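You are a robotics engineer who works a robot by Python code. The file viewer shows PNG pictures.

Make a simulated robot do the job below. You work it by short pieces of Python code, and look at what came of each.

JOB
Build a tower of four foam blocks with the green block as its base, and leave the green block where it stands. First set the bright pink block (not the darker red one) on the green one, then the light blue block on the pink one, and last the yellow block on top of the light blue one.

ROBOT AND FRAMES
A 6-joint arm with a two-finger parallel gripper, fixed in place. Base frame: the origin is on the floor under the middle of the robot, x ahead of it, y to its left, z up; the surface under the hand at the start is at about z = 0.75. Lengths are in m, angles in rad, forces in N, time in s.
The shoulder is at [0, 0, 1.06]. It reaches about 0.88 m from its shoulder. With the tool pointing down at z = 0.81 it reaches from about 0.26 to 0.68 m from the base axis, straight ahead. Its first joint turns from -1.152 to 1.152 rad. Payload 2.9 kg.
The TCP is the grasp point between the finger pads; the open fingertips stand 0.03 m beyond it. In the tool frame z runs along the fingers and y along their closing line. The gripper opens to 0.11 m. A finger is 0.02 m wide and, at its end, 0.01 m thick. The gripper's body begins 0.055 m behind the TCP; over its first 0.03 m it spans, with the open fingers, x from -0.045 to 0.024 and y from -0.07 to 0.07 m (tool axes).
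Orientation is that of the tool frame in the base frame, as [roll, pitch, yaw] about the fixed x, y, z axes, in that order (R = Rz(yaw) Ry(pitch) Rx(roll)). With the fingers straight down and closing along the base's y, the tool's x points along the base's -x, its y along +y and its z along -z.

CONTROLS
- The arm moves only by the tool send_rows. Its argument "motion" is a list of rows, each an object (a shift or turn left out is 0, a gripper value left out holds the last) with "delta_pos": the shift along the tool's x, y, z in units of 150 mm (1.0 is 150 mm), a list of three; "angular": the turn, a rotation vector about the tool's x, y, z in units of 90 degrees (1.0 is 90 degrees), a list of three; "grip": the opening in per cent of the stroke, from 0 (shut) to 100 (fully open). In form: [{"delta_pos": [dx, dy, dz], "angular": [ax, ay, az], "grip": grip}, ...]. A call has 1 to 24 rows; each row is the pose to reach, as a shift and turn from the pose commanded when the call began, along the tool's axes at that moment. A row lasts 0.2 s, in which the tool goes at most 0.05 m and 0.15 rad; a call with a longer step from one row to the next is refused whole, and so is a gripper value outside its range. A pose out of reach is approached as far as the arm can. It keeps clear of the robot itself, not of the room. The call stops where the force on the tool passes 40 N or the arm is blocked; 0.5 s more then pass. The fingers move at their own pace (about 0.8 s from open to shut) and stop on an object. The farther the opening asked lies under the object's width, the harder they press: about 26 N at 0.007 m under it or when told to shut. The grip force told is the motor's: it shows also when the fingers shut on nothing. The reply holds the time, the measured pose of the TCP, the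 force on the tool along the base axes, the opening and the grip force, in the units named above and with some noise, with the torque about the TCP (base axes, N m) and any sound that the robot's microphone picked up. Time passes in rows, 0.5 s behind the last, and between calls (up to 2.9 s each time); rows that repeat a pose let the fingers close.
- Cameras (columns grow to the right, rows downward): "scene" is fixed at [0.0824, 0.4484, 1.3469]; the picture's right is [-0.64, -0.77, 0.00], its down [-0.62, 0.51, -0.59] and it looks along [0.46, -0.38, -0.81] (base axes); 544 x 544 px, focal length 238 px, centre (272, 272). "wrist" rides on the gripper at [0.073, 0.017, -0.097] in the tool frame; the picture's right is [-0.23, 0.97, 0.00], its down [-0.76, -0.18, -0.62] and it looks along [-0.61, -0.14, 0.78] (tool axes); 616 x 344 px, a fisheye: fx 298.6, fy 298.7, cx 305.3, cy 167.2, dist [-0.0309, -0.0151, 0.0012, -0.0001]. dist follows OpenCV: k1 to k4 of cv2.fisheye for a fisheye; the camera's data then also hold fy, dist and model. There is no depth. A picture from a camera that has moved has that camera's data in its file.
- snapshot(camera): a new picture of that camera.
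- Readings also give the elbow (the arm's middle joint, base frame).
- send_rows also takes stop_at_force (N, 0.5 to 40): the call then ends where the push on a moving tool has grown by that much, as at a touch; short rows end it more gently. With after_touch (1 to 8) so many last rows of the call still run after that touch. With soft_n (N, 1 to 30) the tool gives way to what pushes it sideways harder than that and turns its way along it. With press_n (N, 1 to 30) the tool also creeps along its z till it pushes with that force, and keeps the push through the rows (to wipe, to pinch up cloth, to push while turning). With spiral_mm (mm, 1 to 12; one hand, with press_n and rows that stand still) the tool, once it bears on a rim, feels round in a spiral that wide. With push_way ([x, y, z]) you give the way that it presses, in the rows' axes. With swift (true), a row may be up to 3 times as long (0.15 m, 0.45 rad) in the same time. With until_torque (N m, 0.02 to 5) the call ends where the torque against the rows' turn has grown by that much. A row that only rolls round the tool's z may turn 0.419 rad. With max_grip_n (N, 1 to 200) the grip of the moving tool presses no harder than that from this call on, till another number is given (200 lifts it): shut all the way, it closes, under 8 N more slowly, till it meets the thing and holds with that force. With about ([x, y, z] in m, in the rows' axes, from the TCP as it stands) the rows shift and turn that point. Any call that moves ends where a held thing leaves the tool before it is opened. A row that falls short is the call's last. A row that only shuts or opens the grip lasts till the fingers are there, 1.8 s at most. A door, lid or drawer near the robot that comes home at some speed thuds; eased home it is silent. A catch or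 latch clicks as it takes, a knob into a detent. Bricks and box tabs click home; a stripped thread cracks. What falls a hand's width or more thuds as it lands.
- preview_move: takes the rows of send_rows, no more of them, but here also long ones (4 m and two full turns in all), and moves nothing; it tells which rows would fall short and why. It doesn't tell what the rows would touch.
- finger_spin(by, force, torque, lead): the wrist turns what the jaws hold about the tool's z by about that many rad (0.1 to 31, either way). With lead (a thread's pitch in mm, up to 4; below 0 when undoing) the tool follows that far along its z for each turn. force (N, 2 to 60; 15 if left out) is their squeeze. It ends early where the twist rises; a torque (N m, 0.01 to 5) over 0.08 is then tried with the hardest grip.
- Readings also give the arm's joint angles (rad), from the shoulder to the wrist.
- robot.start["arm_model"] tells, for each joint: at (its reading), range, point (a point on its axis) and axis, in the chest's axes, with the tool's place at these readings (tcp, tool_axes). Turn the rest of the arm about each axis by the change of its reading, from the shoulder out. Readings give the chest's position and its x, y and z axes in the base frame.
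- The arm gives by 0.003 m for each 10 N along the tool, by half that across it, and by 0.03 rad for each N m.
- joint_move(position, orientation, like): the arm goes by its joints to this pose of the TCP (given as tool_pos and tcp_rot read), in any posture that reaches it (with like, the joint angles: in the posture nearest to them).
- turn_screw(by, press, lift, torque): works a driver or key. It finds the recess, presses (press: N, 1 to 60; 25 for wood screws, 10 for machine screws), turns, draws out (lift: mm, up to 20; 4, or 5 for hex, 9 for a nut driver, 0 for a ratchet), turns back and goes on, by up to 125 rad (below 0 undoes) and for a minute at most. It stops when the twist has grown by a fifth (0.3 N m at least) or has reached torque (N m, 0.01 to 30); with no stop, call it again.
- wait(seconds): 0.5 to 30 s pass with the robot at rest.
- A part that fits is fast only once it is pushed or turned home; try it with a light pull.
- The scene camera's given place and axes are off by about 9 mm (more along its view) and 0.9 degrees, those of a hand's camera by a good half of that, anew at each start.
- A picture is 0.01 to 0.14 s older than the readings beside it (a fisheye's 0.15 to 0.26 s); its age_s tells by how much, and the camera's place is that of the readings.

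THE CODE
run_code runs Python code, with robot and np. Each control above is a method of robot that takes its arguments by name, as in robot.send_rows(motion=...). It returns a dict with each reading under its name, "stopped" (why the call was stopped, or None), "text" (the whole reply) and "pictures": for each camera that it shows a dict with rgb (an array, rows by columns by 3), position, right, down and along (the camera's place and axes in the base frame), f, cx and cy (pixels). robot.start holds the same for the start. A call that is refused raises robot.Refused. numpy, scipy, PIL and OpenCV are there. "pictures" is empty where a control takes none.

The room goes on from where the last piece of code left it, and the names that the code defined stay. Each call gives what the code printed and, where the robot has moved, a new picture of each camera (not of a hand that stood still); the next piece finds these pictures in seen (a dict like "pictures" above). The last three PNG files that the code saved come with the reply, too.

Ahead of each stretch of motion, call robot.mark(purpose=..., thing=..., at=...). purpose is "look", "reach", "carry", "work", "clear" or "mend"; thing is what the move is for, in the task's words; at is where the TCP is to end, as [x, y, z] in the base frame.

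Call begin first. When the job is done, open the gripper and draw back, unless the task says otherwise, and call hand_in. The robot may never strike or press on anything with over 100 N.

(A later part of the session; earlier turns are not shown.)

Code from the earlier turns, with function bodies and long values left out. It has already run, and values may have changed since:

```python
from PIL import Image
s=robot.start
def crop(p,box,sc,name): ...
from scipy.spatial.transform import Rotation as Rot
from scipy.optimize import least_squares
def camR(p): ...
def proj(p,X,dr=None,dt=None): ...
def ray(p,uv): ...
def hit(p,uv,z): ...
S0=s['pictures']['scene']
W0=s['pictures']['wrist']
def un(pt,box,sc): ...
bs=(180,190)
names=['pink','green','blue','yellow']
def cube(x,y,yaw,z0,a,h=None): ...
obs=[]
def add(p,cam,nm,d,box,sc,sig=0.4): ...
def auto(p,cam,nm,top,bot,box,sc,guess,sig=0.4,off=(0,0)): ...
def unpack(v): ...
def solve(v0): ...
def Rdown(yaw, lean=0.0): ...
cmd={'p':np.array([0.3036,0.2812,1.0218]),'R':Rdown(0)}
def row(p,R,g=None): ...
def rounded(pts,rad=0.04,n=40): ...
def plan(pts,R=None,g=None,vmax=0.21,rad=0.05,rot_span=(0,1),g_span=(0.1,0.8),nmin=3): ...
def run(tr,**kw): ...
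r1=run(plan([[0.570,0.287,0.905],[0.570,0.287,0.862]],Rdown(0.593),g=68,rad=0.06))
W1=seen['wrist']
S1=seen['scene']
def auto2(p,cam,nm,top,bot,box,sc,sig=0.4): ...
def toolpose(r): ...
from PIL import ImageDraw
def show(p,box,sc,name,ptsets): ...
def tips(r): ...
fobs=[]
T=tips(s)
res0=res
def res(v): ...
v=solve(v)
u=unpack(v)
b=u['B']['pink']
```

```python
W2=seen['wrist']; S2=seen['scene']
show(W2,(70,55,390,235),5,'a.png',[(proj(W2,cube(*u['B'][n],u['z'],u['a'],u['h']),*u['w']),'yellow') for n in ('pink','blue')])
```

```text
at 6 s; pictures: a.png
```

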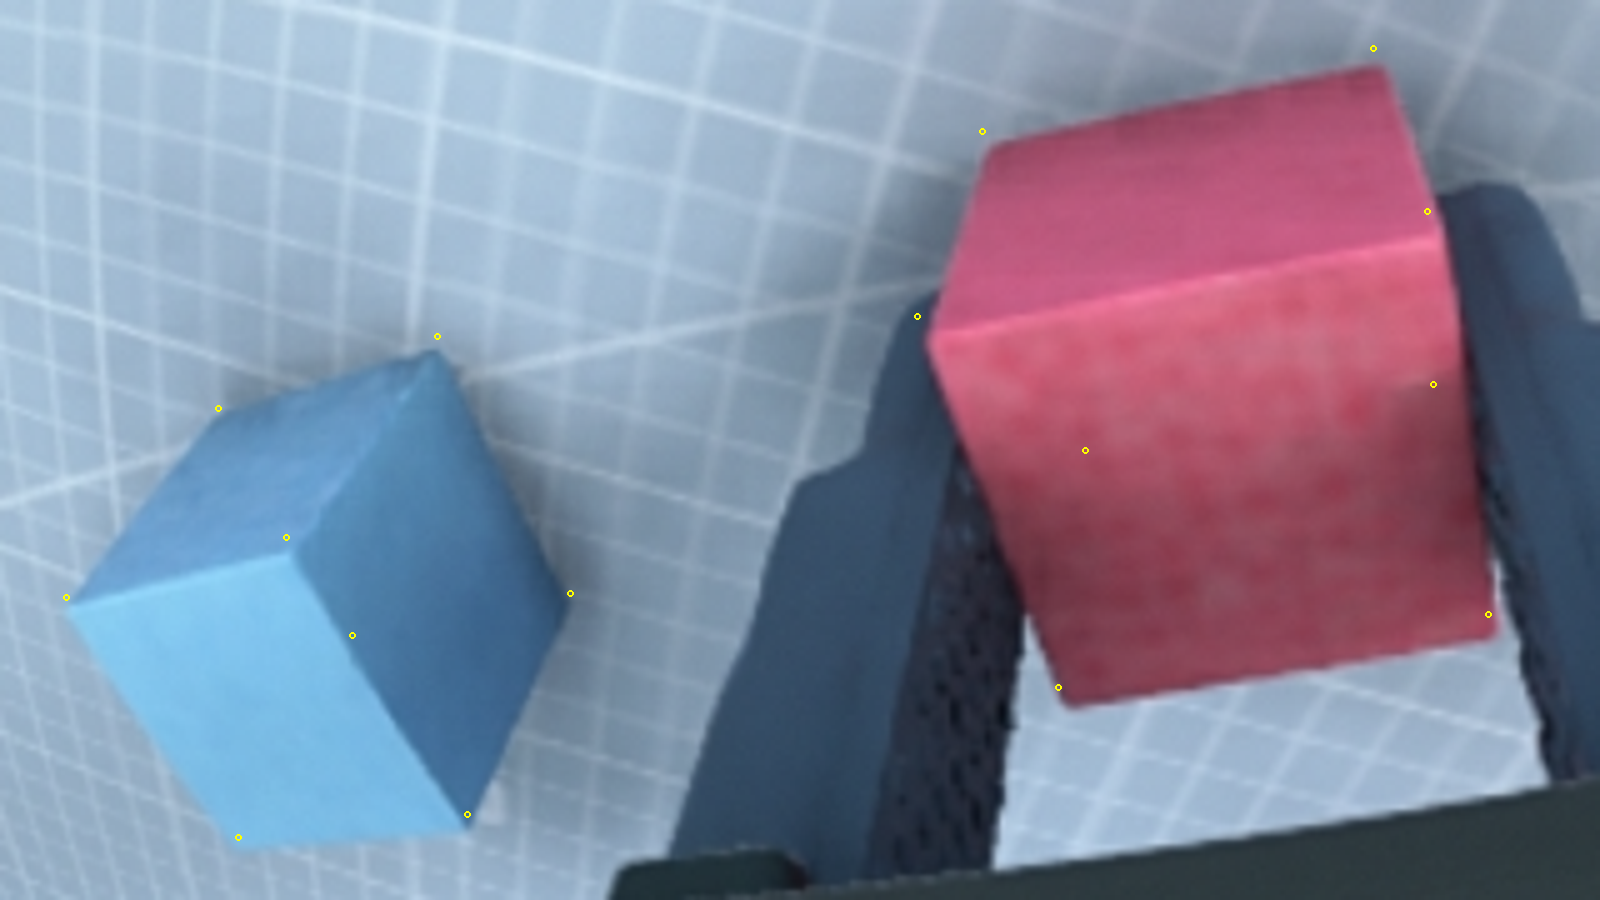

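```python
auto2(W2,'w','pink',[(928,338),(1447,232),(1499,636),(1066,710)],[(988,146),(1387,63)],(70,55),5)
auto2(W2,'w','blue',[(68,607),(290,552),(470,830),(237,853)],[(218,416),(437,348),(570,603)],(70,55),5)
pics=[W0,W1,W2]
def pidx(p):
    for i,q in enumerate(pics):
        if q is p: return i
    return None
def res(v):
    u=unpack(v); r=[]; nb=15+3*len(names); E=v[nb:].reshape(-1,6)
    for p,cam,nm,i,uv,sig in obs:
        X=cube(*u['B'][nm],u['z']+lev.get(nm,0)*0.04,u['a'],u['h'])[i]
        dr,dt=u[cam]; k=pidx(p)
        if k is not None: dr=dr+E[k,:3]; dt=dt+E[k,3:]
        r+=list((proj(p,X,dr,dt)[0]-uv)/sig)
    r+=list(v[0:3]/0.010)+list(v[3:6]/[.005,.005,.009])+list(v[6:9]/.006)+list(v[9:12]/[.003,.003,.005])+[(v[12]-.75)/.01,(v[13]-.0396)/.0005,(v[14]-v[13])/.001]
    r+=list((E/([.0015]*3+[.0007]*3)).ravel())
    for p,c,X,uv,sg_ in fobs: r+=list((proj(p,X,*u[c])[0]-uv)/sg_)
    return np.array(r)
lev={}
v=solve(np.r_[v[:27],np.zeros(18)]); u=unpack(v); print(v[27:].reshape(-1,6))
def fitcube(p,top,bot,box,sc,guess,a=0.0396,cam='w',fixz=False):
    C=proj(p,cube(*guess,a),*u[cam]); I=[];U=[]
    for pts,o in((top,4),(bot,0)):
        for q in pts:
            uv=un(q,box,sc); I.append(np.argmin(np.linalg.norm(C[o:o+4]-uv,axis=1))+o); U.append(uv)
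    f=least_squares(lambda x:np.r_[(proj(p,cube(*x,a)[I],*u[cam])-U).ravel(),(x[3]-guess[3])*(1e4 if fixz else 0)],guess,x_scale=.01)
    print('fit',f.x,'rms',np.sqrt(np.mean(f.fun**2))); return f.x
x=fitcube(W2,[(928,338),(1447,232),(1499,636),(1066,710)],[(988,146),(1387,63)],(70,55),5,[*u['B']['pink'],u['z']])
def picpose(p):
    # tool pose belonging to a wrist picture
    R=camR(p)@Rtc.T; return np.array(p['position'])-R@ttc,R
t0,R0=toolpose(s); Rtc=R0.T@camR(W0); ttc=R0.T@(W0['position']-t0); print(ttc)
print(picpose(W1)[0],picpose(W2)[0])
```

```text
cost 77.18324329611227 217
{'s': (array([-0.0046,  0.0162,  0.0044]), array([ 0.002 ,  0.0093, -0.0082])), 'w': (array([ 0.006 , -0.0091, -0.0097]), array([-0.0021,  0.0028,  0.0051])), 'z': np.float64(0.7484169140660052), 'a': np.float64(0.039063801263618206), 'h': np.float64(0.038602032225773415), 'B': {'pink': array([0.5737, 0.2813, 0.5876]), 'green': array([0.4072, 0.0817, 0.5196]), 'blue': array([0.6384, 0.1933, 0.5688]), 'yellow': array([ 0.4943, -0.049 ,  0.7216])}}
sd {'s': (array([0.0031, 0.003 , 0.0029]), array([0.0022, 0.0022, 0.0021])), 'w': (array([0.0021, 0.0021, 0.0024]), array([0.0004, 0.0004, 0.0006])), 'z': np.float64(0.0010948685415682422), 'a': np.float64(0.00018749803928069908), 'h': np.float64(0.00025326235721705723), 'B': {'pink': array([0.0007, 0.0005, 0.0037]), 'green': array([0.0009, 0.0009, 0.0106]), 'blue': array([0.001 , 0.0007, 0.0042]), 'yellow': array([0.0014, 0.0014, 0.0146])}}
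[[ 0.0006  0.0002  0.0002 -0.      0.      0.0002]
 [-0.0004 -0.0012  0.001   0.0006  0.0007 -0.0005]
 [ 0.0005  0.0005 -0.0017 -0.0005 -0.0007  0.0004]]
fit [0.5747 0.2822 0.5857 0.7471] rms 0.33292993544592114
[ 0.0725  0.0158 -0.097 ]
[0.5684 0.2851 0.8608] [0.5735 0.2812 0.7899]
at 6 s; pictures: none, as the robot has not moved
```

```python
gb=u['B']['green'].copy()
def head(y): return np.array([np.cos(y),np.sin(y),0])
tg=np.array([gb[0],gb[1],0.830])-0.001*head(gb[2])
robot.mark(purpose='carry',thing='bright pink block',at=list(map(float,tg)))
r3=run(plan([cmd['p']+[0,0,.095],tg+[0,0,.06],tg+[0,0,.025]],Rdown(gb[2]),rad=0.055,rot_span=(0.15,0.9),vmax=0.19))
```

```text
clock: 9.1
tool_pos: [0.405, 0.0809, 0.8532]
tcp_rot: [-3.14, 0.001, -2.622]
contact_force: [0.1, 0.0, 0.0]
torque: [0.0, -0.03, 0.02]
width: 0.0399
gripper_force: 8.7
joint angles: [-0.197, 0.682, 0.0, 2.023, 0.002, 0.433, -0.325]
elbow: [0.2509, 0.0501, 1.3263]
joints allow a turn about the tool's z of: [3.316, -2.618]
chest position: [0.0005, 0.0004, 1.06]
chest axes: [[1.0, 0.0, 0.0], [0.0, 1.0, 0.0], [0.0, 0.0, 1.0]]
cmd [0.4063 0.0812 0.855 ]
at 9 s; pictures: scene, wrist
```

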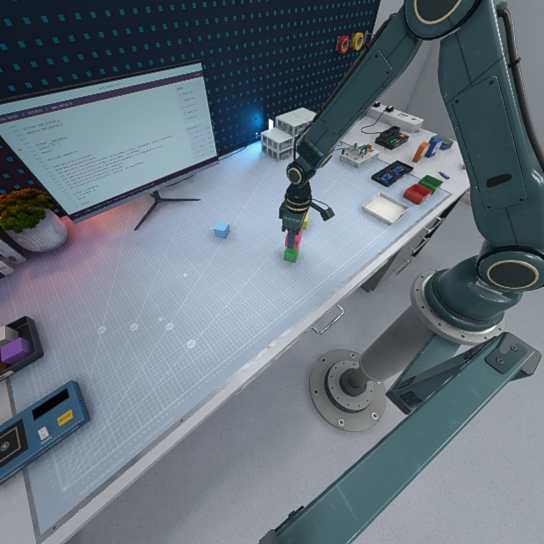

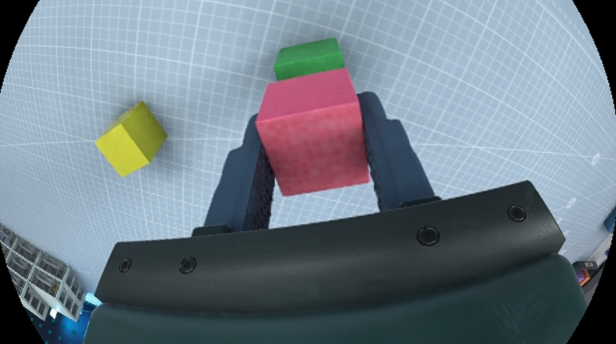

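```python
q3=robot.snapshot(camera='wrist'); print(q3['text']); W3=q3['pictures']['wrist']
print(picpose(seen['wrist'])[0],picpose(W3)[0])
show(W3,(245,25,385,205),6,'a.png',[(proj(W3,cube(*u['B'][n],u['z'],u['a'],u['h']),*u['w']),'yellow') for n in ('green',)])
show(W3,(85,90,180,185),10,'b.png',[(proj(W3,cube(*u['B'][n],u['z'],u['a'],u['h']),*u['w']),'red') for n in ('yellow',)])
```

```text
taken
[0.4044 0.0812 0.8538] [0.4044 0.0812 0.8538]
at 9 s; pictures: a.png, b.png
```

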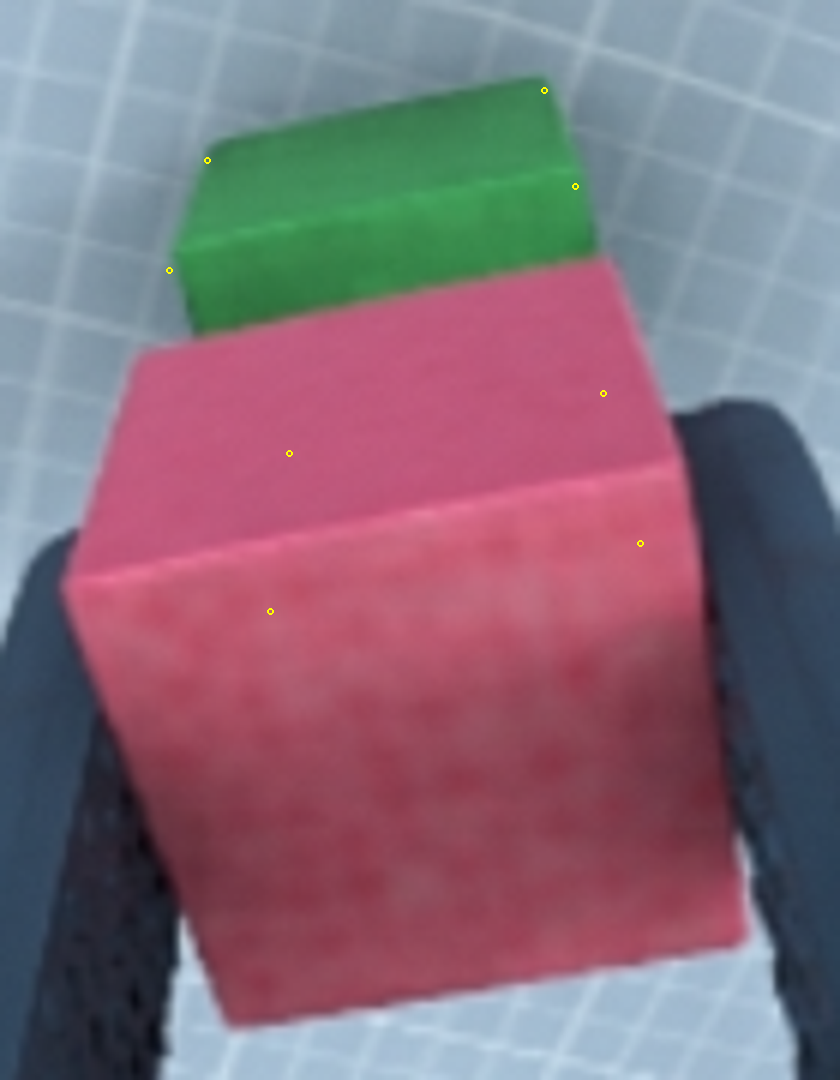

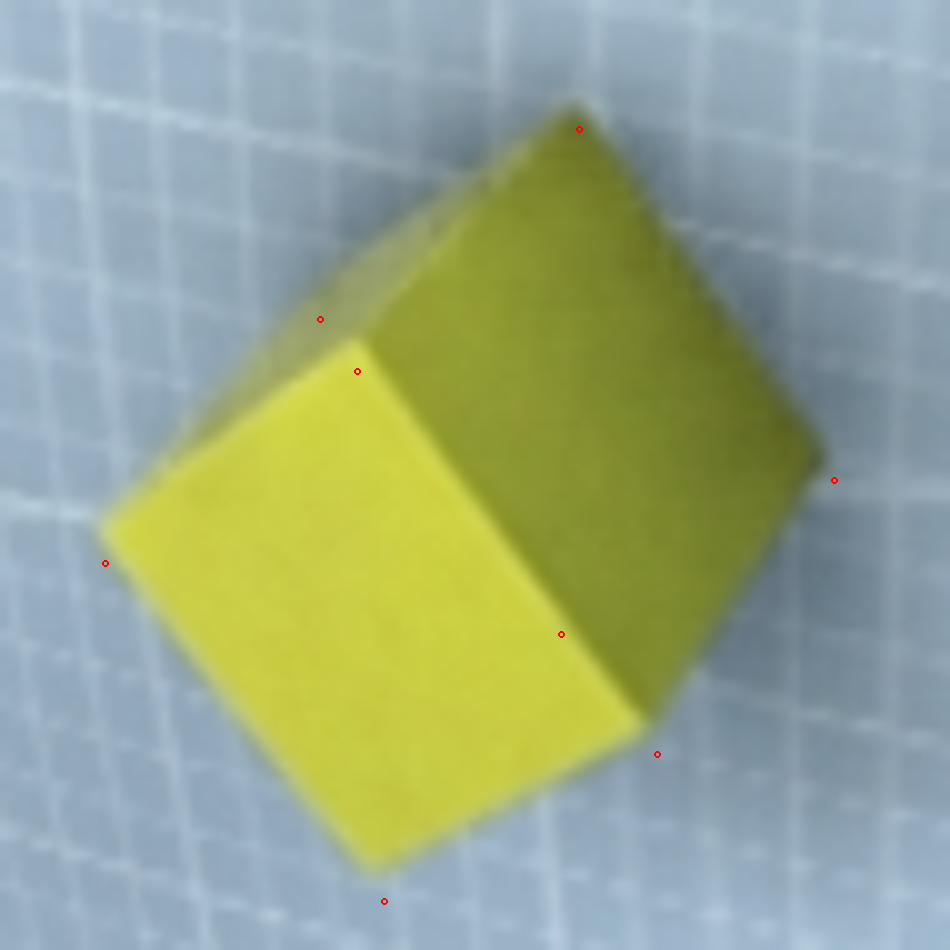

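```python
auto2(W3,'w','green',[(172,252),(580,168)],[(208,145),(547,75)],(245,25),6)
auto2(W3,'w','yellow',[(95,528),(357,335),(648,727),(373,878)],[(575,97),(830,455)],(85,90),10)
pics.append(W3)
v=solve(np.r_[v,np.zeros(6)]); u=unpack(v); print(v[27:].reshape(-1,6))
xg=fitcube(W3,[(172,252),(580,168)],[(208,145),(547,75)],(245,25),6,[*u['B']['green'],u['z']],a=.0392,fixz=True)
xg2=fitcube(W3,[(172,252),(580,168)],[(208,145),(547,75)],(245,25),6,[*u['B']['green'],u['z']],a=.0392)
xp=fitcube(W3,[(62,586),(685,459),(750,942),(228,1031)],[(136,355),(613,256)],(245,25),6,[*u['B']['green'],.812],a=.0392)
print(xg-xp)
```

```text
cost 83.30727934215727 243
{'s': (array([-0.006 ,  0.0176,  0.0073]), array([ 0.0012,  0.0091, -0.0098])), 'w': (array([ 0.0062, -0.009 , -0.0084]), array([-0.0021,  0.0029,  0.005 ])), 'z': np.float64(0.7479394659336789), 'a': np.float64(0.03916067420847414), 'h': np.float64(0.03868409651701284), 'B': {'pink': array([0.5736, 0.2811, 0.586 ]), 'green': array([0.4063, 0.0818, 0.5191]), 'blue': array([0.6383, 0.1928, 0.5674]), 'yellow': array([ 0.4927, -0.0494,  0.7109])}}
sd {'s': (array([0.0029, 0.0028, 0.0024]), array([0.0021, 0.0022, 0.0019])), 'w': (array([0.0019, 0.002 , 0.002 ]), array([0.0004, 0.0003, 0.0006])), 'z': np.float64(0.0009003426116423652), 'a': np.float64(0.0001516411649778049), 'h': np.float64(0.00021540087857920681), 'B': {'pink': array([0.0007, 0.0005, 0.0034]), 'green': array([0.0006, 0.0006, 0.0059]), 'blue': array([0.0009, 0.0006, 0.004 ]), 'yellow': array([0.001 , 0.0009, 0.0062])}}
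[[ 0.0009 -0.0002  0.0014 -0.     -0.0003 -0.0002]
 [-0.0003 -0.0014  0.001   0.0004  0.0005 -0.0006]
 [ 0.0006  0.0003 -0.0017 -0.0006 -0.001   0.0004]
 [-0.0006  0.0008 -0.001  -0.      0.0007  0.0005]]
fit [0.4053 0.0815 0.5185 0.7479] rms 0.14393683165113746
fit [0.4055 0.0815 0.5184 0.7474] rms 0.12843640405226403
fit [0.405  0.0817 0.5242 0.8124] rms 0.40190259664734124
[ 0.0003 -0.0002 -0.0057 -0.0644]
at 9 s; pictures: none, as the robot has not moved
```

```python
tg=np.array([cmd['p'][0],cmd['p'][1],0.8297])
tr=plan([tg],Rdown(0.518),vmax=0.04)
r4=run(tr,stop_at_force=4)
```

```text
clock: 10.7
tool_pos: [0.4065, 0.0814, 0.8291]
tcp_rot: [-3.14, 0.003, -2.622]
contact_force: [-0.3, 0.8, 1.0]
torque: [0.06, -0.04, 0.01]
width: 0.0399
gripper_force: 8.8
joint angles: [-0.199, 0.745, 0.0, 2.016, 0.0, 0.377, -0.323]
elbow: [0.2649, 0.0548, 1.3077]
joints allow a turn about the tool's z of: [3.316, -2.618]
chest position: [0.0005, 0.0004, 1.06]
chest axes: [[1.0, 0.0, 0.0], [0.0, 1.0, 0.0], [0.0, 0.0, 1.0]]
cmd [0.4063 0.0812 0.8297]
at 11 s; pictures: scene, wrist
```

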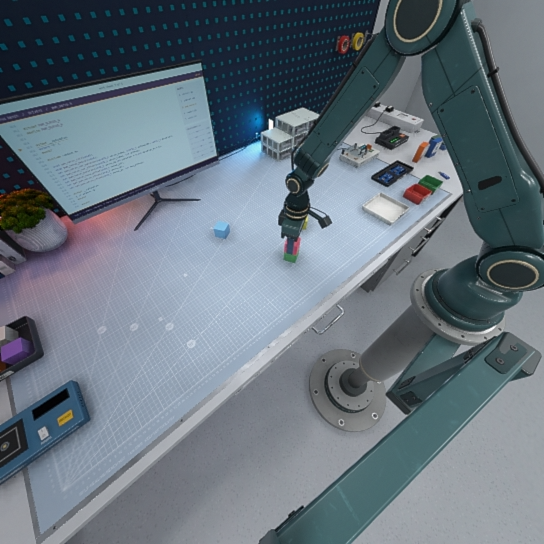

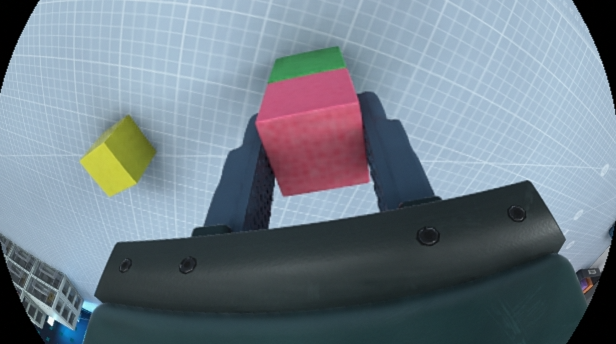

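```python
W4=seen['wrist']
show(W4,(245,30,385,140),8,'a.png',[(proj(W4,cube(*u['B'][n],u['z'],u['a'],.04),*u['w']),'yellow') for n in ('green',)])
crop(seen['scene'],(265,215,320,275),14,'b.png')
```

```text
at 11 s; pictures: a.png, b.png
```

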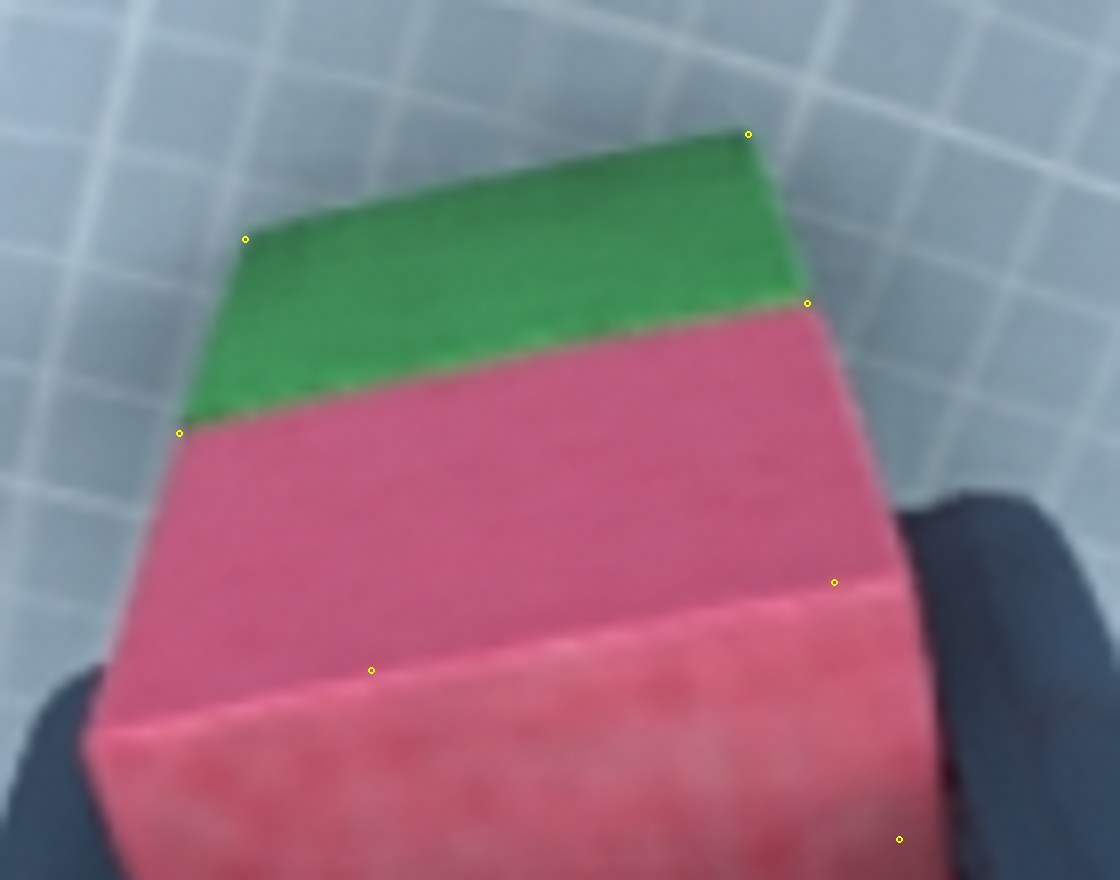

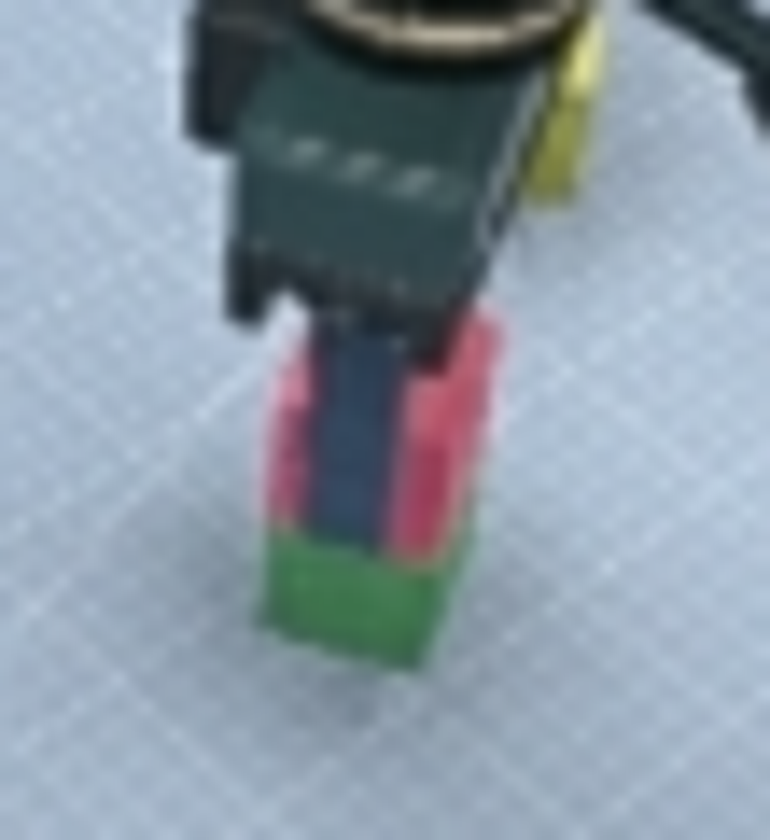

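```python
b=u['B']['blue']; tb=np.array([b[0]+.001,b[1]+.0007,0.790])
def toblue(): 
    return plan([cmd['p']+[0,0,.085],tb+[0,0,.085],tb],Rdown(b[2]),rad=0.045,rot_span=(0.2,0.75),vmax=0.19)
pv=robot.preview_move(motion=[row(*t) for t in toblue()])['text']; print(pv)
print(np.array([t[0] for t in toblue()]))
if 'every row is in reach' in pv:
    robot.mark(purpose='clear',thing='bright pink block',at=list(map(float,cmd['p'])))
    r5=run([(cmd['p'],cmd['R'],66.)])
    if r5['width']>0.065:
        robot.mark(purpose='reach',thing='light blue block',at=list(map(float,tb)))
        r6=run(toblue()+[(tb,Rdown(b[2]),None),(tb,Rdown(b[2]),0.)],max_grip_n=10)
```

```text
every row is in reach
[[0.4063 0.0812 0.8406]
 [0.4063 0.0812 0.8693]
 [0.4163 0.0861 0.9017]
 [0.4467 0.1007 0.9078]
 [0.4782 0.1159 0.9025]
 [0.5097 0.1311 0.8971]
 [0.5412 0.1463 0.8917]
 [0.5727 0.1614 0.8863]
 [0.6042 0.1766 0.8808]
 [0.6309 0.1895 0.8631]
 [0.6393 0.1935 0.8296]
 [0.6393 0.1935 0.8009]
 [0.6393 0.1935 0.79  ]]
clock: 11.4
tool_pos: [0.4065, 0.0814, 0.8291]
tcp_rot: [-3.14, 0.003, -2.622]
contact_force: [0.1, -0.1, -0.3]
mean force: [0.05, 0.24, 0.2]
torque: [0.01, 0.02, 0.0]
width: 0.0725
gripper_force: 0.1
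joint angles: [-0.197, 0.745, 0.0, 2.016, 0.0, 0.377, -0.323]
elbow: [0.2649, 0.0548, 1.3077]
joints allow a turn about the tool's z of: [3.316, -2.618]
chest position: [0.0005, 0.0004, 1.06]
chest axes: [[1.0, 0.0, 0.0], [0.0, 1.0, 0.0], [0.0, 0.0, 1.0]]
cmd [0.4063 0.0812 0.8297]
clock: 16.9
tool_pos: [0.6407, 0.1933, 0.7913]
tcp_rot: [-3.138, -0.001, -2.577]
contact_force: [-0.5, 0.2, 0.4]
mean force: [-0.13, -0.04, -0.18]
torque: [0.01, 0.01, 0.01]
width: 0.0396
gripper_force: 10.3
joint angles: [-0.295, 1.429, 0.0, 0.531, 0.009, 1.182, -0.278]
elbow: [0.3519, 0.1081, 1.0817]
joints allow a turn about the tool's z of: [3.142, -2.618]
chest position: [0.0005, 0.0004, 1.06]
chest axes: [[1.0, 0.0, 0.0], [0.0, 1.0, 0.0], [0.0, 0.0, 1.0]]
cmd [0.6393 0.1935 0.79  ]
at 17 s; pictures: scene, wrist
```

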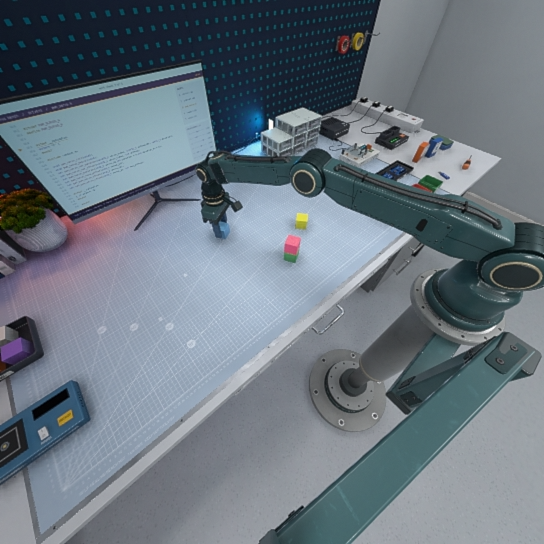

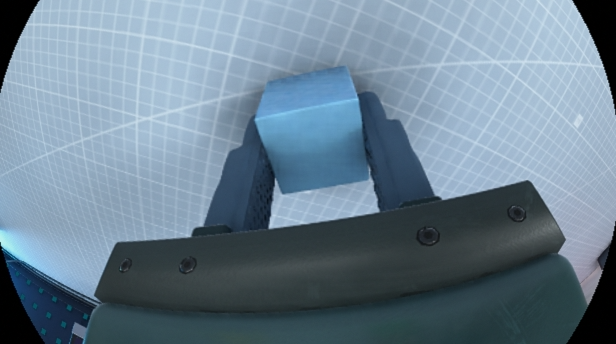

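```python
W6=seen['wrist']; print(picpose(W6)[0])
tg=np.array([0.4070,0.0816,0.871])
tr=plan([cmd['p']+[-0.008,-0.003,.10],tg+[0,0,.065],tg+[0,0,.024]],Rdown(0.518),rad=0.055,rot_span=(0.15,0.9),vmax=0.19)
pv=robot.preview_move(motion=[row(*t) for t in tr])['text']; print(pv); print(np.array([t[0] for t in tr]))
if 'every row is in reach' in pv:
    robot.mark(purpose='carry',thing='light blue block',at=list(map(float,tg)))
    r7=run(tr)
    W7=robot.snapshot(camera='wrist')['pictures']['wrist']
    show(W7,(245,15,385,205),6,'a.png',[(proj(W7,cube(*u['B']['green'],u['z']+.04,u['a'],.04),*u['w']),'yellow')])
```

```text
[0.6374 0.1948 0.7903]
every row is in reach
[[0.6384 0.1932 0.8008]
 [0.6361 0.1924 0.8292]
 [0.6293 0.1893 0.8633]
 [0.6087 0.1795 0.8893]
 [0.579  0.1651 0.9007]
 [0.5479 0.15   0.9071]
 [0.5168 0.1349 0.9135]
 [0.4857 0.1198 0.9199]
 [0.4546 0.1047 0.9262]
 [0.4233 0.0895 0.9261]
 [0.4075 0.0818 0.9058]
 [0.407  0.0816 0.895 ]]
clock: 19.7
tool_pos: [0.4079, 0.0817, 0.8953]
tcp_rot: [3.14, 0.0, -2.621]
contact_force: [-0.2, 0.1, -0.3]
torque: [0.02, 0.01, -0.01]
width: 0.0396
gripper_force: 10.0
joint angles: [-0.195, 0.592, 0.0, 2.007, -0.002, 0.545, -0.325]
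elbow: [0.2223, 0.0448, 1.3474]
joints allow a turn about the tool's z of: [3.316, -2.618]
chest position: [0.0005, 0.0004, 1.06]
chest axes: [[1.0, 0.0, 0.0], [0.0, 1.0, 0.0], [0.0, 0.0, 1.0]]
cmd [0.407  0.0816 0.895 ]
at 20 s; pictures: scene, wrist, a.png
```

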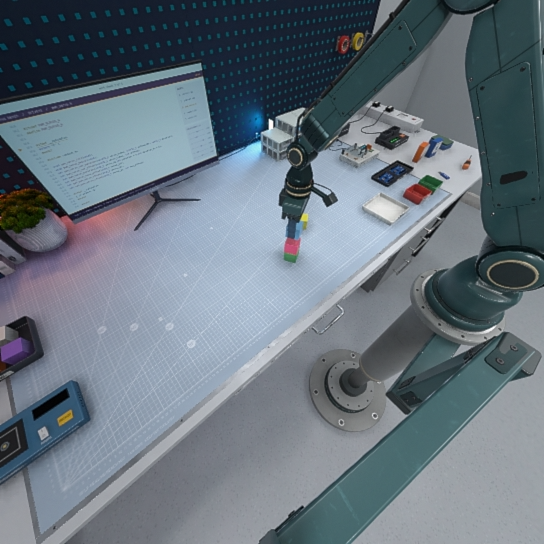

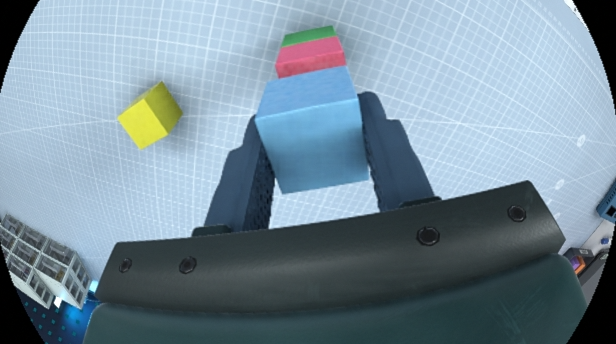

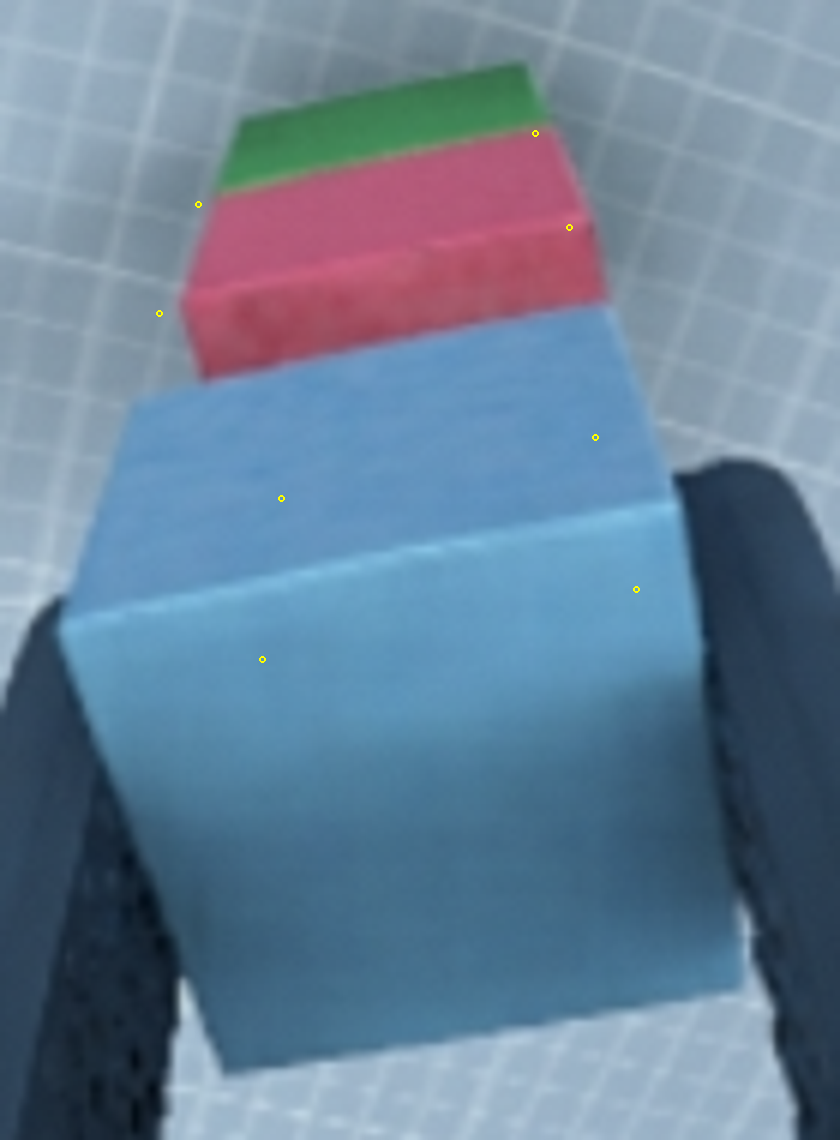

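```python
xa=fitcube(W7,[(180,297),(592,213)],[(217,195),(554,124)],(245,15),6,[*u['B']['green'],u['z']+.04],a=.0392)
xb=fitcube(W7,[(57,630),(680,501),(747,988),(224,1079)],[(133,402),(610,303)],(245,15),6,[*u['B']['green'],.852],a=.0392)
print(xa-xb, picpose(W7)[0])
```

```text
fit [0.4046 0.0834 0.5187 0.7879] rms 0.12509109690976386
fit [0.4053 0.0823 0.5223 0.8524] rms 0.2988676565991295
[-0.0008  0.0011 -0.0035 -0.0644] [0.4056 0.0822 0.8941]
at 20 s; pictures: none, as the robot has not moved
```

```python
tg=np.array([cmd['p'][0]-0.0007,cmd['p'][1]+0.0007,0.8699])
r8=run(plan([tg],Rdown(0.518),vmax=0.04),stop_at_force=4)
W8=robot.snapshot(camera='wrist')['pictures']['wrist']
crop(W8,(245,15,385,140),8,'a.png')
```

```text
clock: 21.2
tool_pos: [0.4049, 0.082, 0.8695]
tcp_rot: [3.14, 0.0, -2.621]
contact_force: [-0.1, 0.1, 0.0]
torque: [0.01, 0.01, 0.04]
width: 0.0396
gripper_force: 9.8
joint angles: [-0.197, 0.646, 0.0, 2.019, -0.002, 0.478, -0.321]
elbow: [0.2411, 0.0485, 1.3362]
joints allow a turn about the tool's z of: [3.316, -2.618]
chest position: [0.0005, 0.0004, 1.06]
chest axes: [[1.0, 0.0, 0.0], [0.0, 1.0, 0.0], [0.0, 0.0, 1.0]]
cmd [0.4063 0.0823 0.8699]
at 21 s; pictures: scene, wrist, a.png
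```

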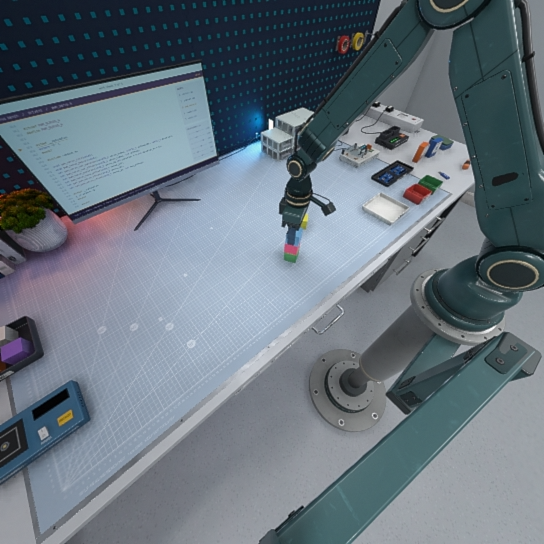

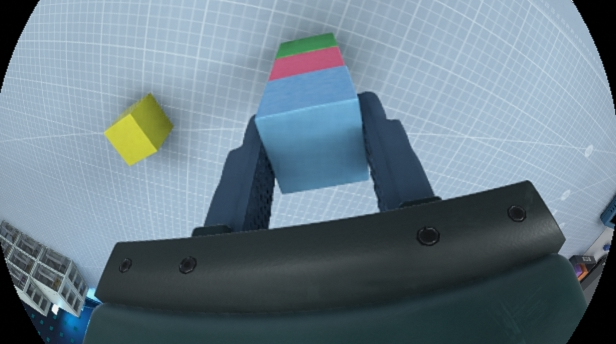

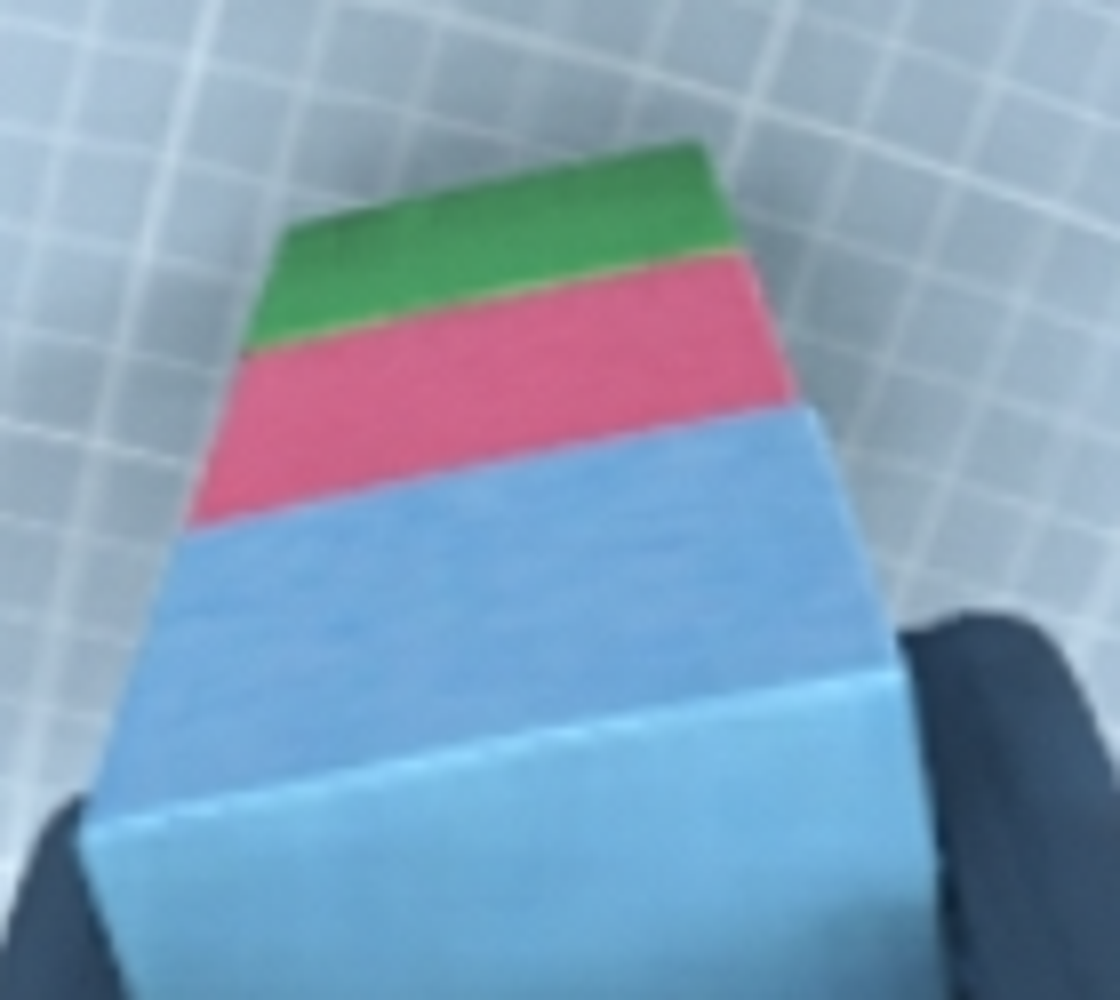

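```python
xa=fitcube(W8,[(240,355),(746,249)],[(286,229),(703,139)],(245,15),8,[*u['B']['green'],u['z']],a=.0392)
xb=fitcube(W8,[(76,838),(907,668)],[(179,536),(813,404)],(245,15),8,[*u['B']['green'],.828],a=.0392)
print(xa-xb,picpose(W8)[0],picpose(W4)[0],picpose(W2)[0],picpose(W6)[0])
y=u['B']['yellow']; Ry=Rdown(y[2])
print((cube(*u['B']['green'],.828,.04)-[y[0],y[1],.79])@Ry)
show(W8,(95,85,185,175),10,'b.png',[(proj(W8,cube(*y,u['z'],u['a'],u['h']),*u['w']),'red')])
```

```text
fit [0.4048 0.0815 0.52   0.7489] rms 0.20375915552772036
fit [0.4038 0.0816 0.5225 0.828 ] rms 0.3306905731023672
[ 0.0009 -0.0002 -0.0024 -0.0792] [0.4041 0.0815 0.8699] [0.4049 0.0815 0.83  ] [0.5735 0.2812 0.7899] [0.6374 0.1948 0.7903]
[[ 0.0033  0.14   -0.038 ]
 [-0.036   0.1324 -0.038 ]
 [-0.0436  0.1716 -0.038 ]
 [-0.0043  0.1793 -0.038 ]
 [ 0.0033  0.14   -0.078 ]
 [-0.036   0.1324 -0.078 ]
 [-0.0436  0.1716 -0.078 ]
 [-0.0043  0.1793 -0.078 ]]
at 21 s; pictures: b.png
```

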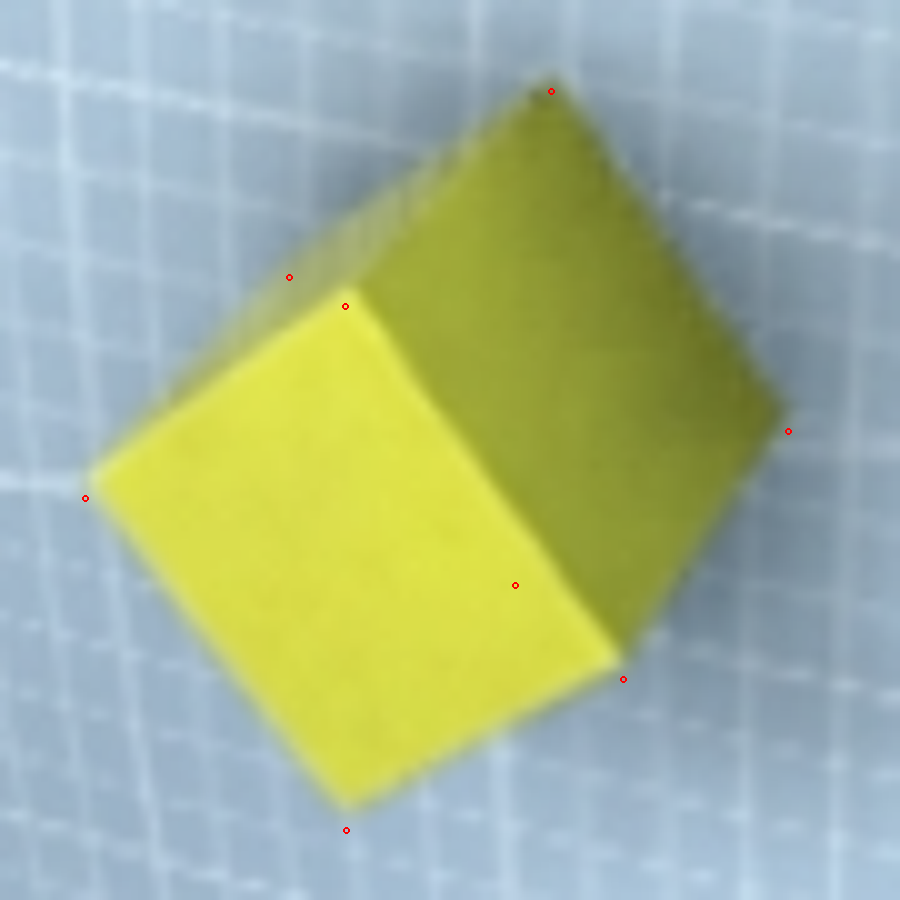

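```python
ty=np.array([y[0]+.0003,y[1]+.0002,0.790])
def toy(): return plan([cmd['p']+[0,0,.083],ty+[0,0,.135],ty],Ry,rad=0.048,rot_span=(0.2,0.7),vmax=0.19)
pv=robot.preview_move(motion=[row(*t) for t in toy()])['text']; print(pv)
print(np.array([t[0] for t in toy()]))
if 'every row is in reach' in pv:
    robot.mark(purpose='clear',thing='light blue block',at=list(map(float,cmd['p'])))
    r9=run([(cmd['p'],cmd['R'],66.)])
    if r9['width']>0.065:
        robot.mark(purpose='reach',thing='yellow block',at=list(map(float,ty)))
        r10=run(toy()+[(ty,Ry,None),(ty,Ry,0.)],max_grip_n=10)
```

```text
every row is in reach
[[ 0.4063  0.0823  0.8813]
 [ 0.4064  0.0821  0.9112]
 [ 0.4157  0.0681  0.9422]
 [ 0.4357  0.0378  0.9435]
 [ 0.4557  0.0074  0.937 ]
 [ 0.4755 -0.0227  0.9291]
 [ 0.4901 -0.0449  0.9046]
 [ 0.493  -0.0492  0.8683]
 [ 0.493  -0.0492  0.8313]
 [ 0.493  -0.0492  0.8014]
 [ 0.493  -0.0492  0.79  ]]
clock: 22.0
tool_pos: [0.4049, 0.0821, 0.8695]
tcp_rot: [3.14, 0.0, -2.621]
contact_force: [-0.1, -0.5, -0.5]
mean force: [-0.2, -0.1, 0.01]
torque: [0.02, 0.02, 0.01]
width: 0.0725
gripper_force: 0.0
joint angles: [-0.197, 0.646, 0.0, 2.019, -0.002, 0.476, -0.321]
elbow: [0.2411, 0.0485, 1.3362]
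joints allow a turn about the tool's z of: [3.316, -2.618]
chest position: [0.0005, 0.0004, 1.06]
chest axes: [[1.0, 0.0, 0.0], [0.0, 1.0, 0.0], [0.0, 0.0, 1.0]]
cmd [0.4063 0.0823 0.8699]
clock: 26.8
tool_pos: [0.4905, -0.0489, 0.7919]
tcp_rot: [3.141, -0.002, -2.429]
contact_force: [-0.2, 0.2, -0.7]
mean force: [-0.06, -0.07, -0.25]
torque: [0.01, 0.01, -0.03]
width: 0.0396
gripper_force: 8.2
joint angles: [0.099, 0.948, 0.0, 1.686, 0.002, 0.51, -0.812]
elbow: [0.3127, -0.0332, 1.2502]
joints allow a turn about the tool's z of: [3.665, -2.094]
chest position: [0.0005, 0.0004, 1.06]
chest axes: [[1.0, 0.0, 0.0], [0.0, 1.0, 0.0], [0.0, 0.0, 1.0]]
cmd [ 0.493  -0.0492  0.79  ]
at 27 s; pictures: scene, wrist
```

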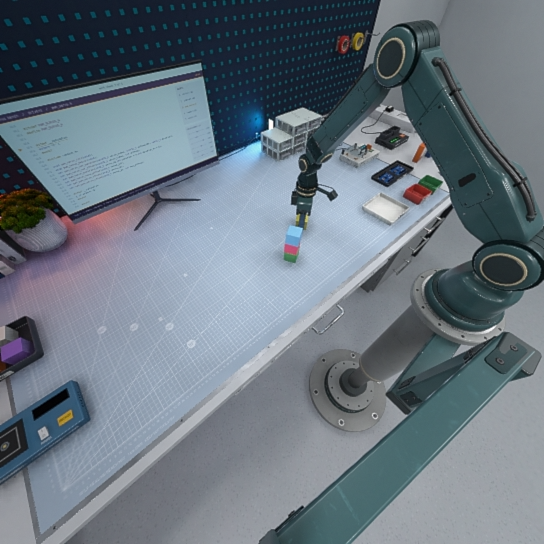

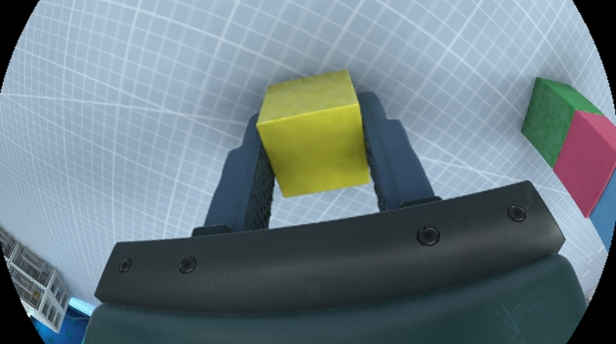

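```python
W10=seen['wrist']; print(picpose(W10)[0])
tg=np.array([0.4058,0.0815,0.911])
tr=plan([cmd['p']+[0,0,.165],tg+[0,0,.062],tg+[0,0,.024]],Rdown(0.518),rad=0.055,rot_span=(0.2,0.9),vmax=0.19)
pv=robot.preview_move(motion=[row(*t) for t in tr])['text']; print(pv); print(np.array([t[0] for t in tr]))
if 'every row is in reach' in pv:
    robot.mark(purpose='carry',thing='yellow block',at=list(map(float,tg)))
    r11=run(tr)
    W11=robot.snapshot(camera='wrist')['pictures']['wrist']
    crop(W11,(245,10,385,205),6,'a.png')
```

```text
[ 0.4889 -0.0499  0.7897]
every row is in reach
[[ 0.493  -0.0492  0.8009]
 [ 0.493  -0.0492  0.8293]
 [ 0.493  -0.0492  0.8645]
 [ 0.493  -0.0492  0.8997]
 [ 0.4889 -0.0431  0.9337]
 [ 0.4745 -0.0214  0.9562]
 [ 0.4554  0.0072  0.9628]
 [ 0.436   0.0363  0.9668]
 [ 0.4166  0.0653  0.9652]
 [ 0.4062  0.0809  0.9458]
 [ 0.4058  0.0815  0.935 ]]
clock: 29.5
tool_pos: [0.4051, 0.0807, 0.9354]
tcp_rot: [3.139, 0.0, -2.621]
contact_force: [0.7, -0.4, 0.1]
torque: [0.01, -0.02, 0.02]
width: 0.0396
gripper_force: 7.6
joint angles: [-0.194, 0.501, 0.0, 1.995, -0.003, 0.648, -0.325]
elbow: [0.196, 0.0357, 1.3667]
joints allow a turn about the tool's z of: [3.316, -2.618]
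chest position: [0.0005, 0.0004, 1.06]
chest axes: [[1.0, 0.0, 0.0], [0.0, 1.0, 0.0], [0.0, 0.0, 1.0]]
cmd [0.4058 0.0815 0.935 ]
at 29 s; pictures: scene, wrist, a.png
```

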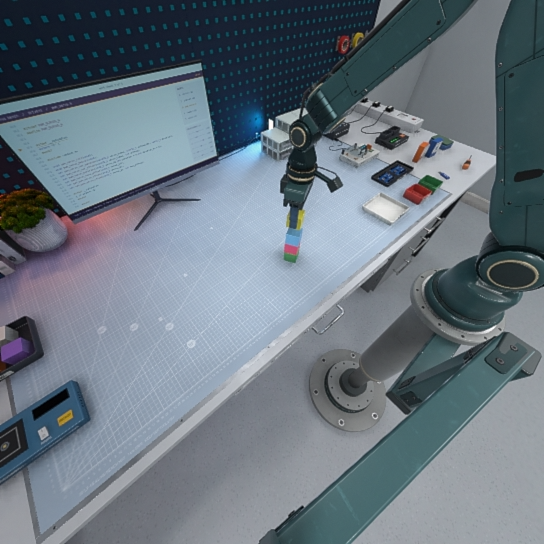

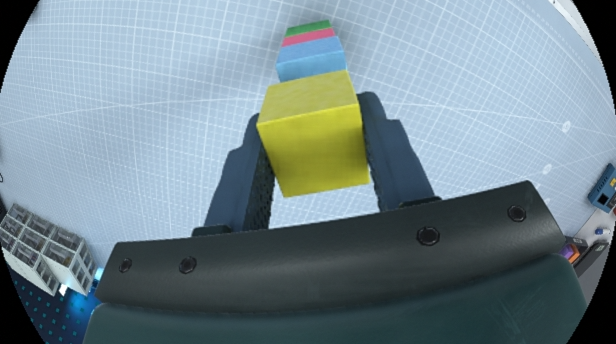

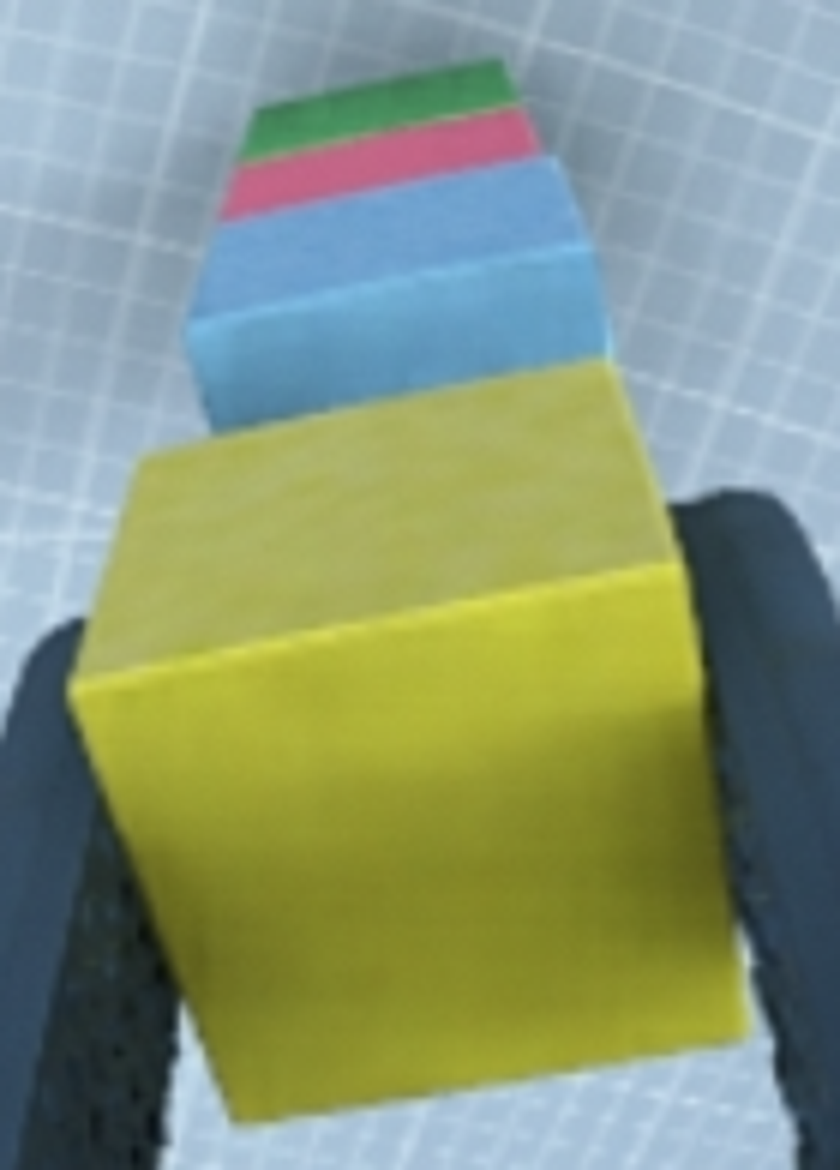

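```python
xa=fitcube(W11,[(184,328),(596,242)],[(219,226),(555,154)],(245,10),6,[*u['B']['green'],u['z']+.08],a=.0392)
xb=fitcube(W11,[(67,688),(686,560),(751,1039),(233,1127)],[(139,459),(613,359)],(245,10),6,[*u['B']['green'],.892],a=.0392)
print(xa-xb, picpose(W11)[0])
```

```text
fit [0.4027 0.0829 0.5225 0.8292] rms 0.16888354568279307
fit [0.4055 0.0824 0.5235 0.8936] rms 0.4541218064883689
[-0.0028  0.0005 -0.001  -0.0644] [0.4039 0.0812 0.9355]
at 29 s; pictures: none, as the robot has not moved
```

```python
tg=np.array([cmd['p'][0]-0.0018,cmd['p'][1]+0.0002,0.9096])
r12=run(plan([tg],Rdown(0.518),vmax=0.04),stop_at_force=4)
W12=robot.snapshot(camera='wrist')['pictures']['wrist']
crop(W12,(245,10,385,140),8,'a.png')
```

```text
clock: 31.0
tool_pos: [0.4029, 0.0811, 0.9092]
tcp_rot: [3.137, -0.001, -2.621]
contact_force: [0.7, -0.7, 2.6]
torque: [-0.02, 0.01, -0.01]
width: 0.0396
gripper_force: 7.7
joint angles: [-0.195, 0.553, 0.0, 2.012, -0.003, 0.578, -0.323]
elbow: [0.2111, 0.0412, 1.3558]
joints allow a turn about the tool's z of: [3.316, -2.618]
chest position: [0.0005, 0.0004, 1.06]
chest axes: [[1.0, 0.0, 0.0], [0.0, 1.0, 0.0], [0.0, 0.0, 1.0]]
cmd [0.404  0.0817 0.9096]
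at 31 s; pictures: scene, wrist, a.png
```

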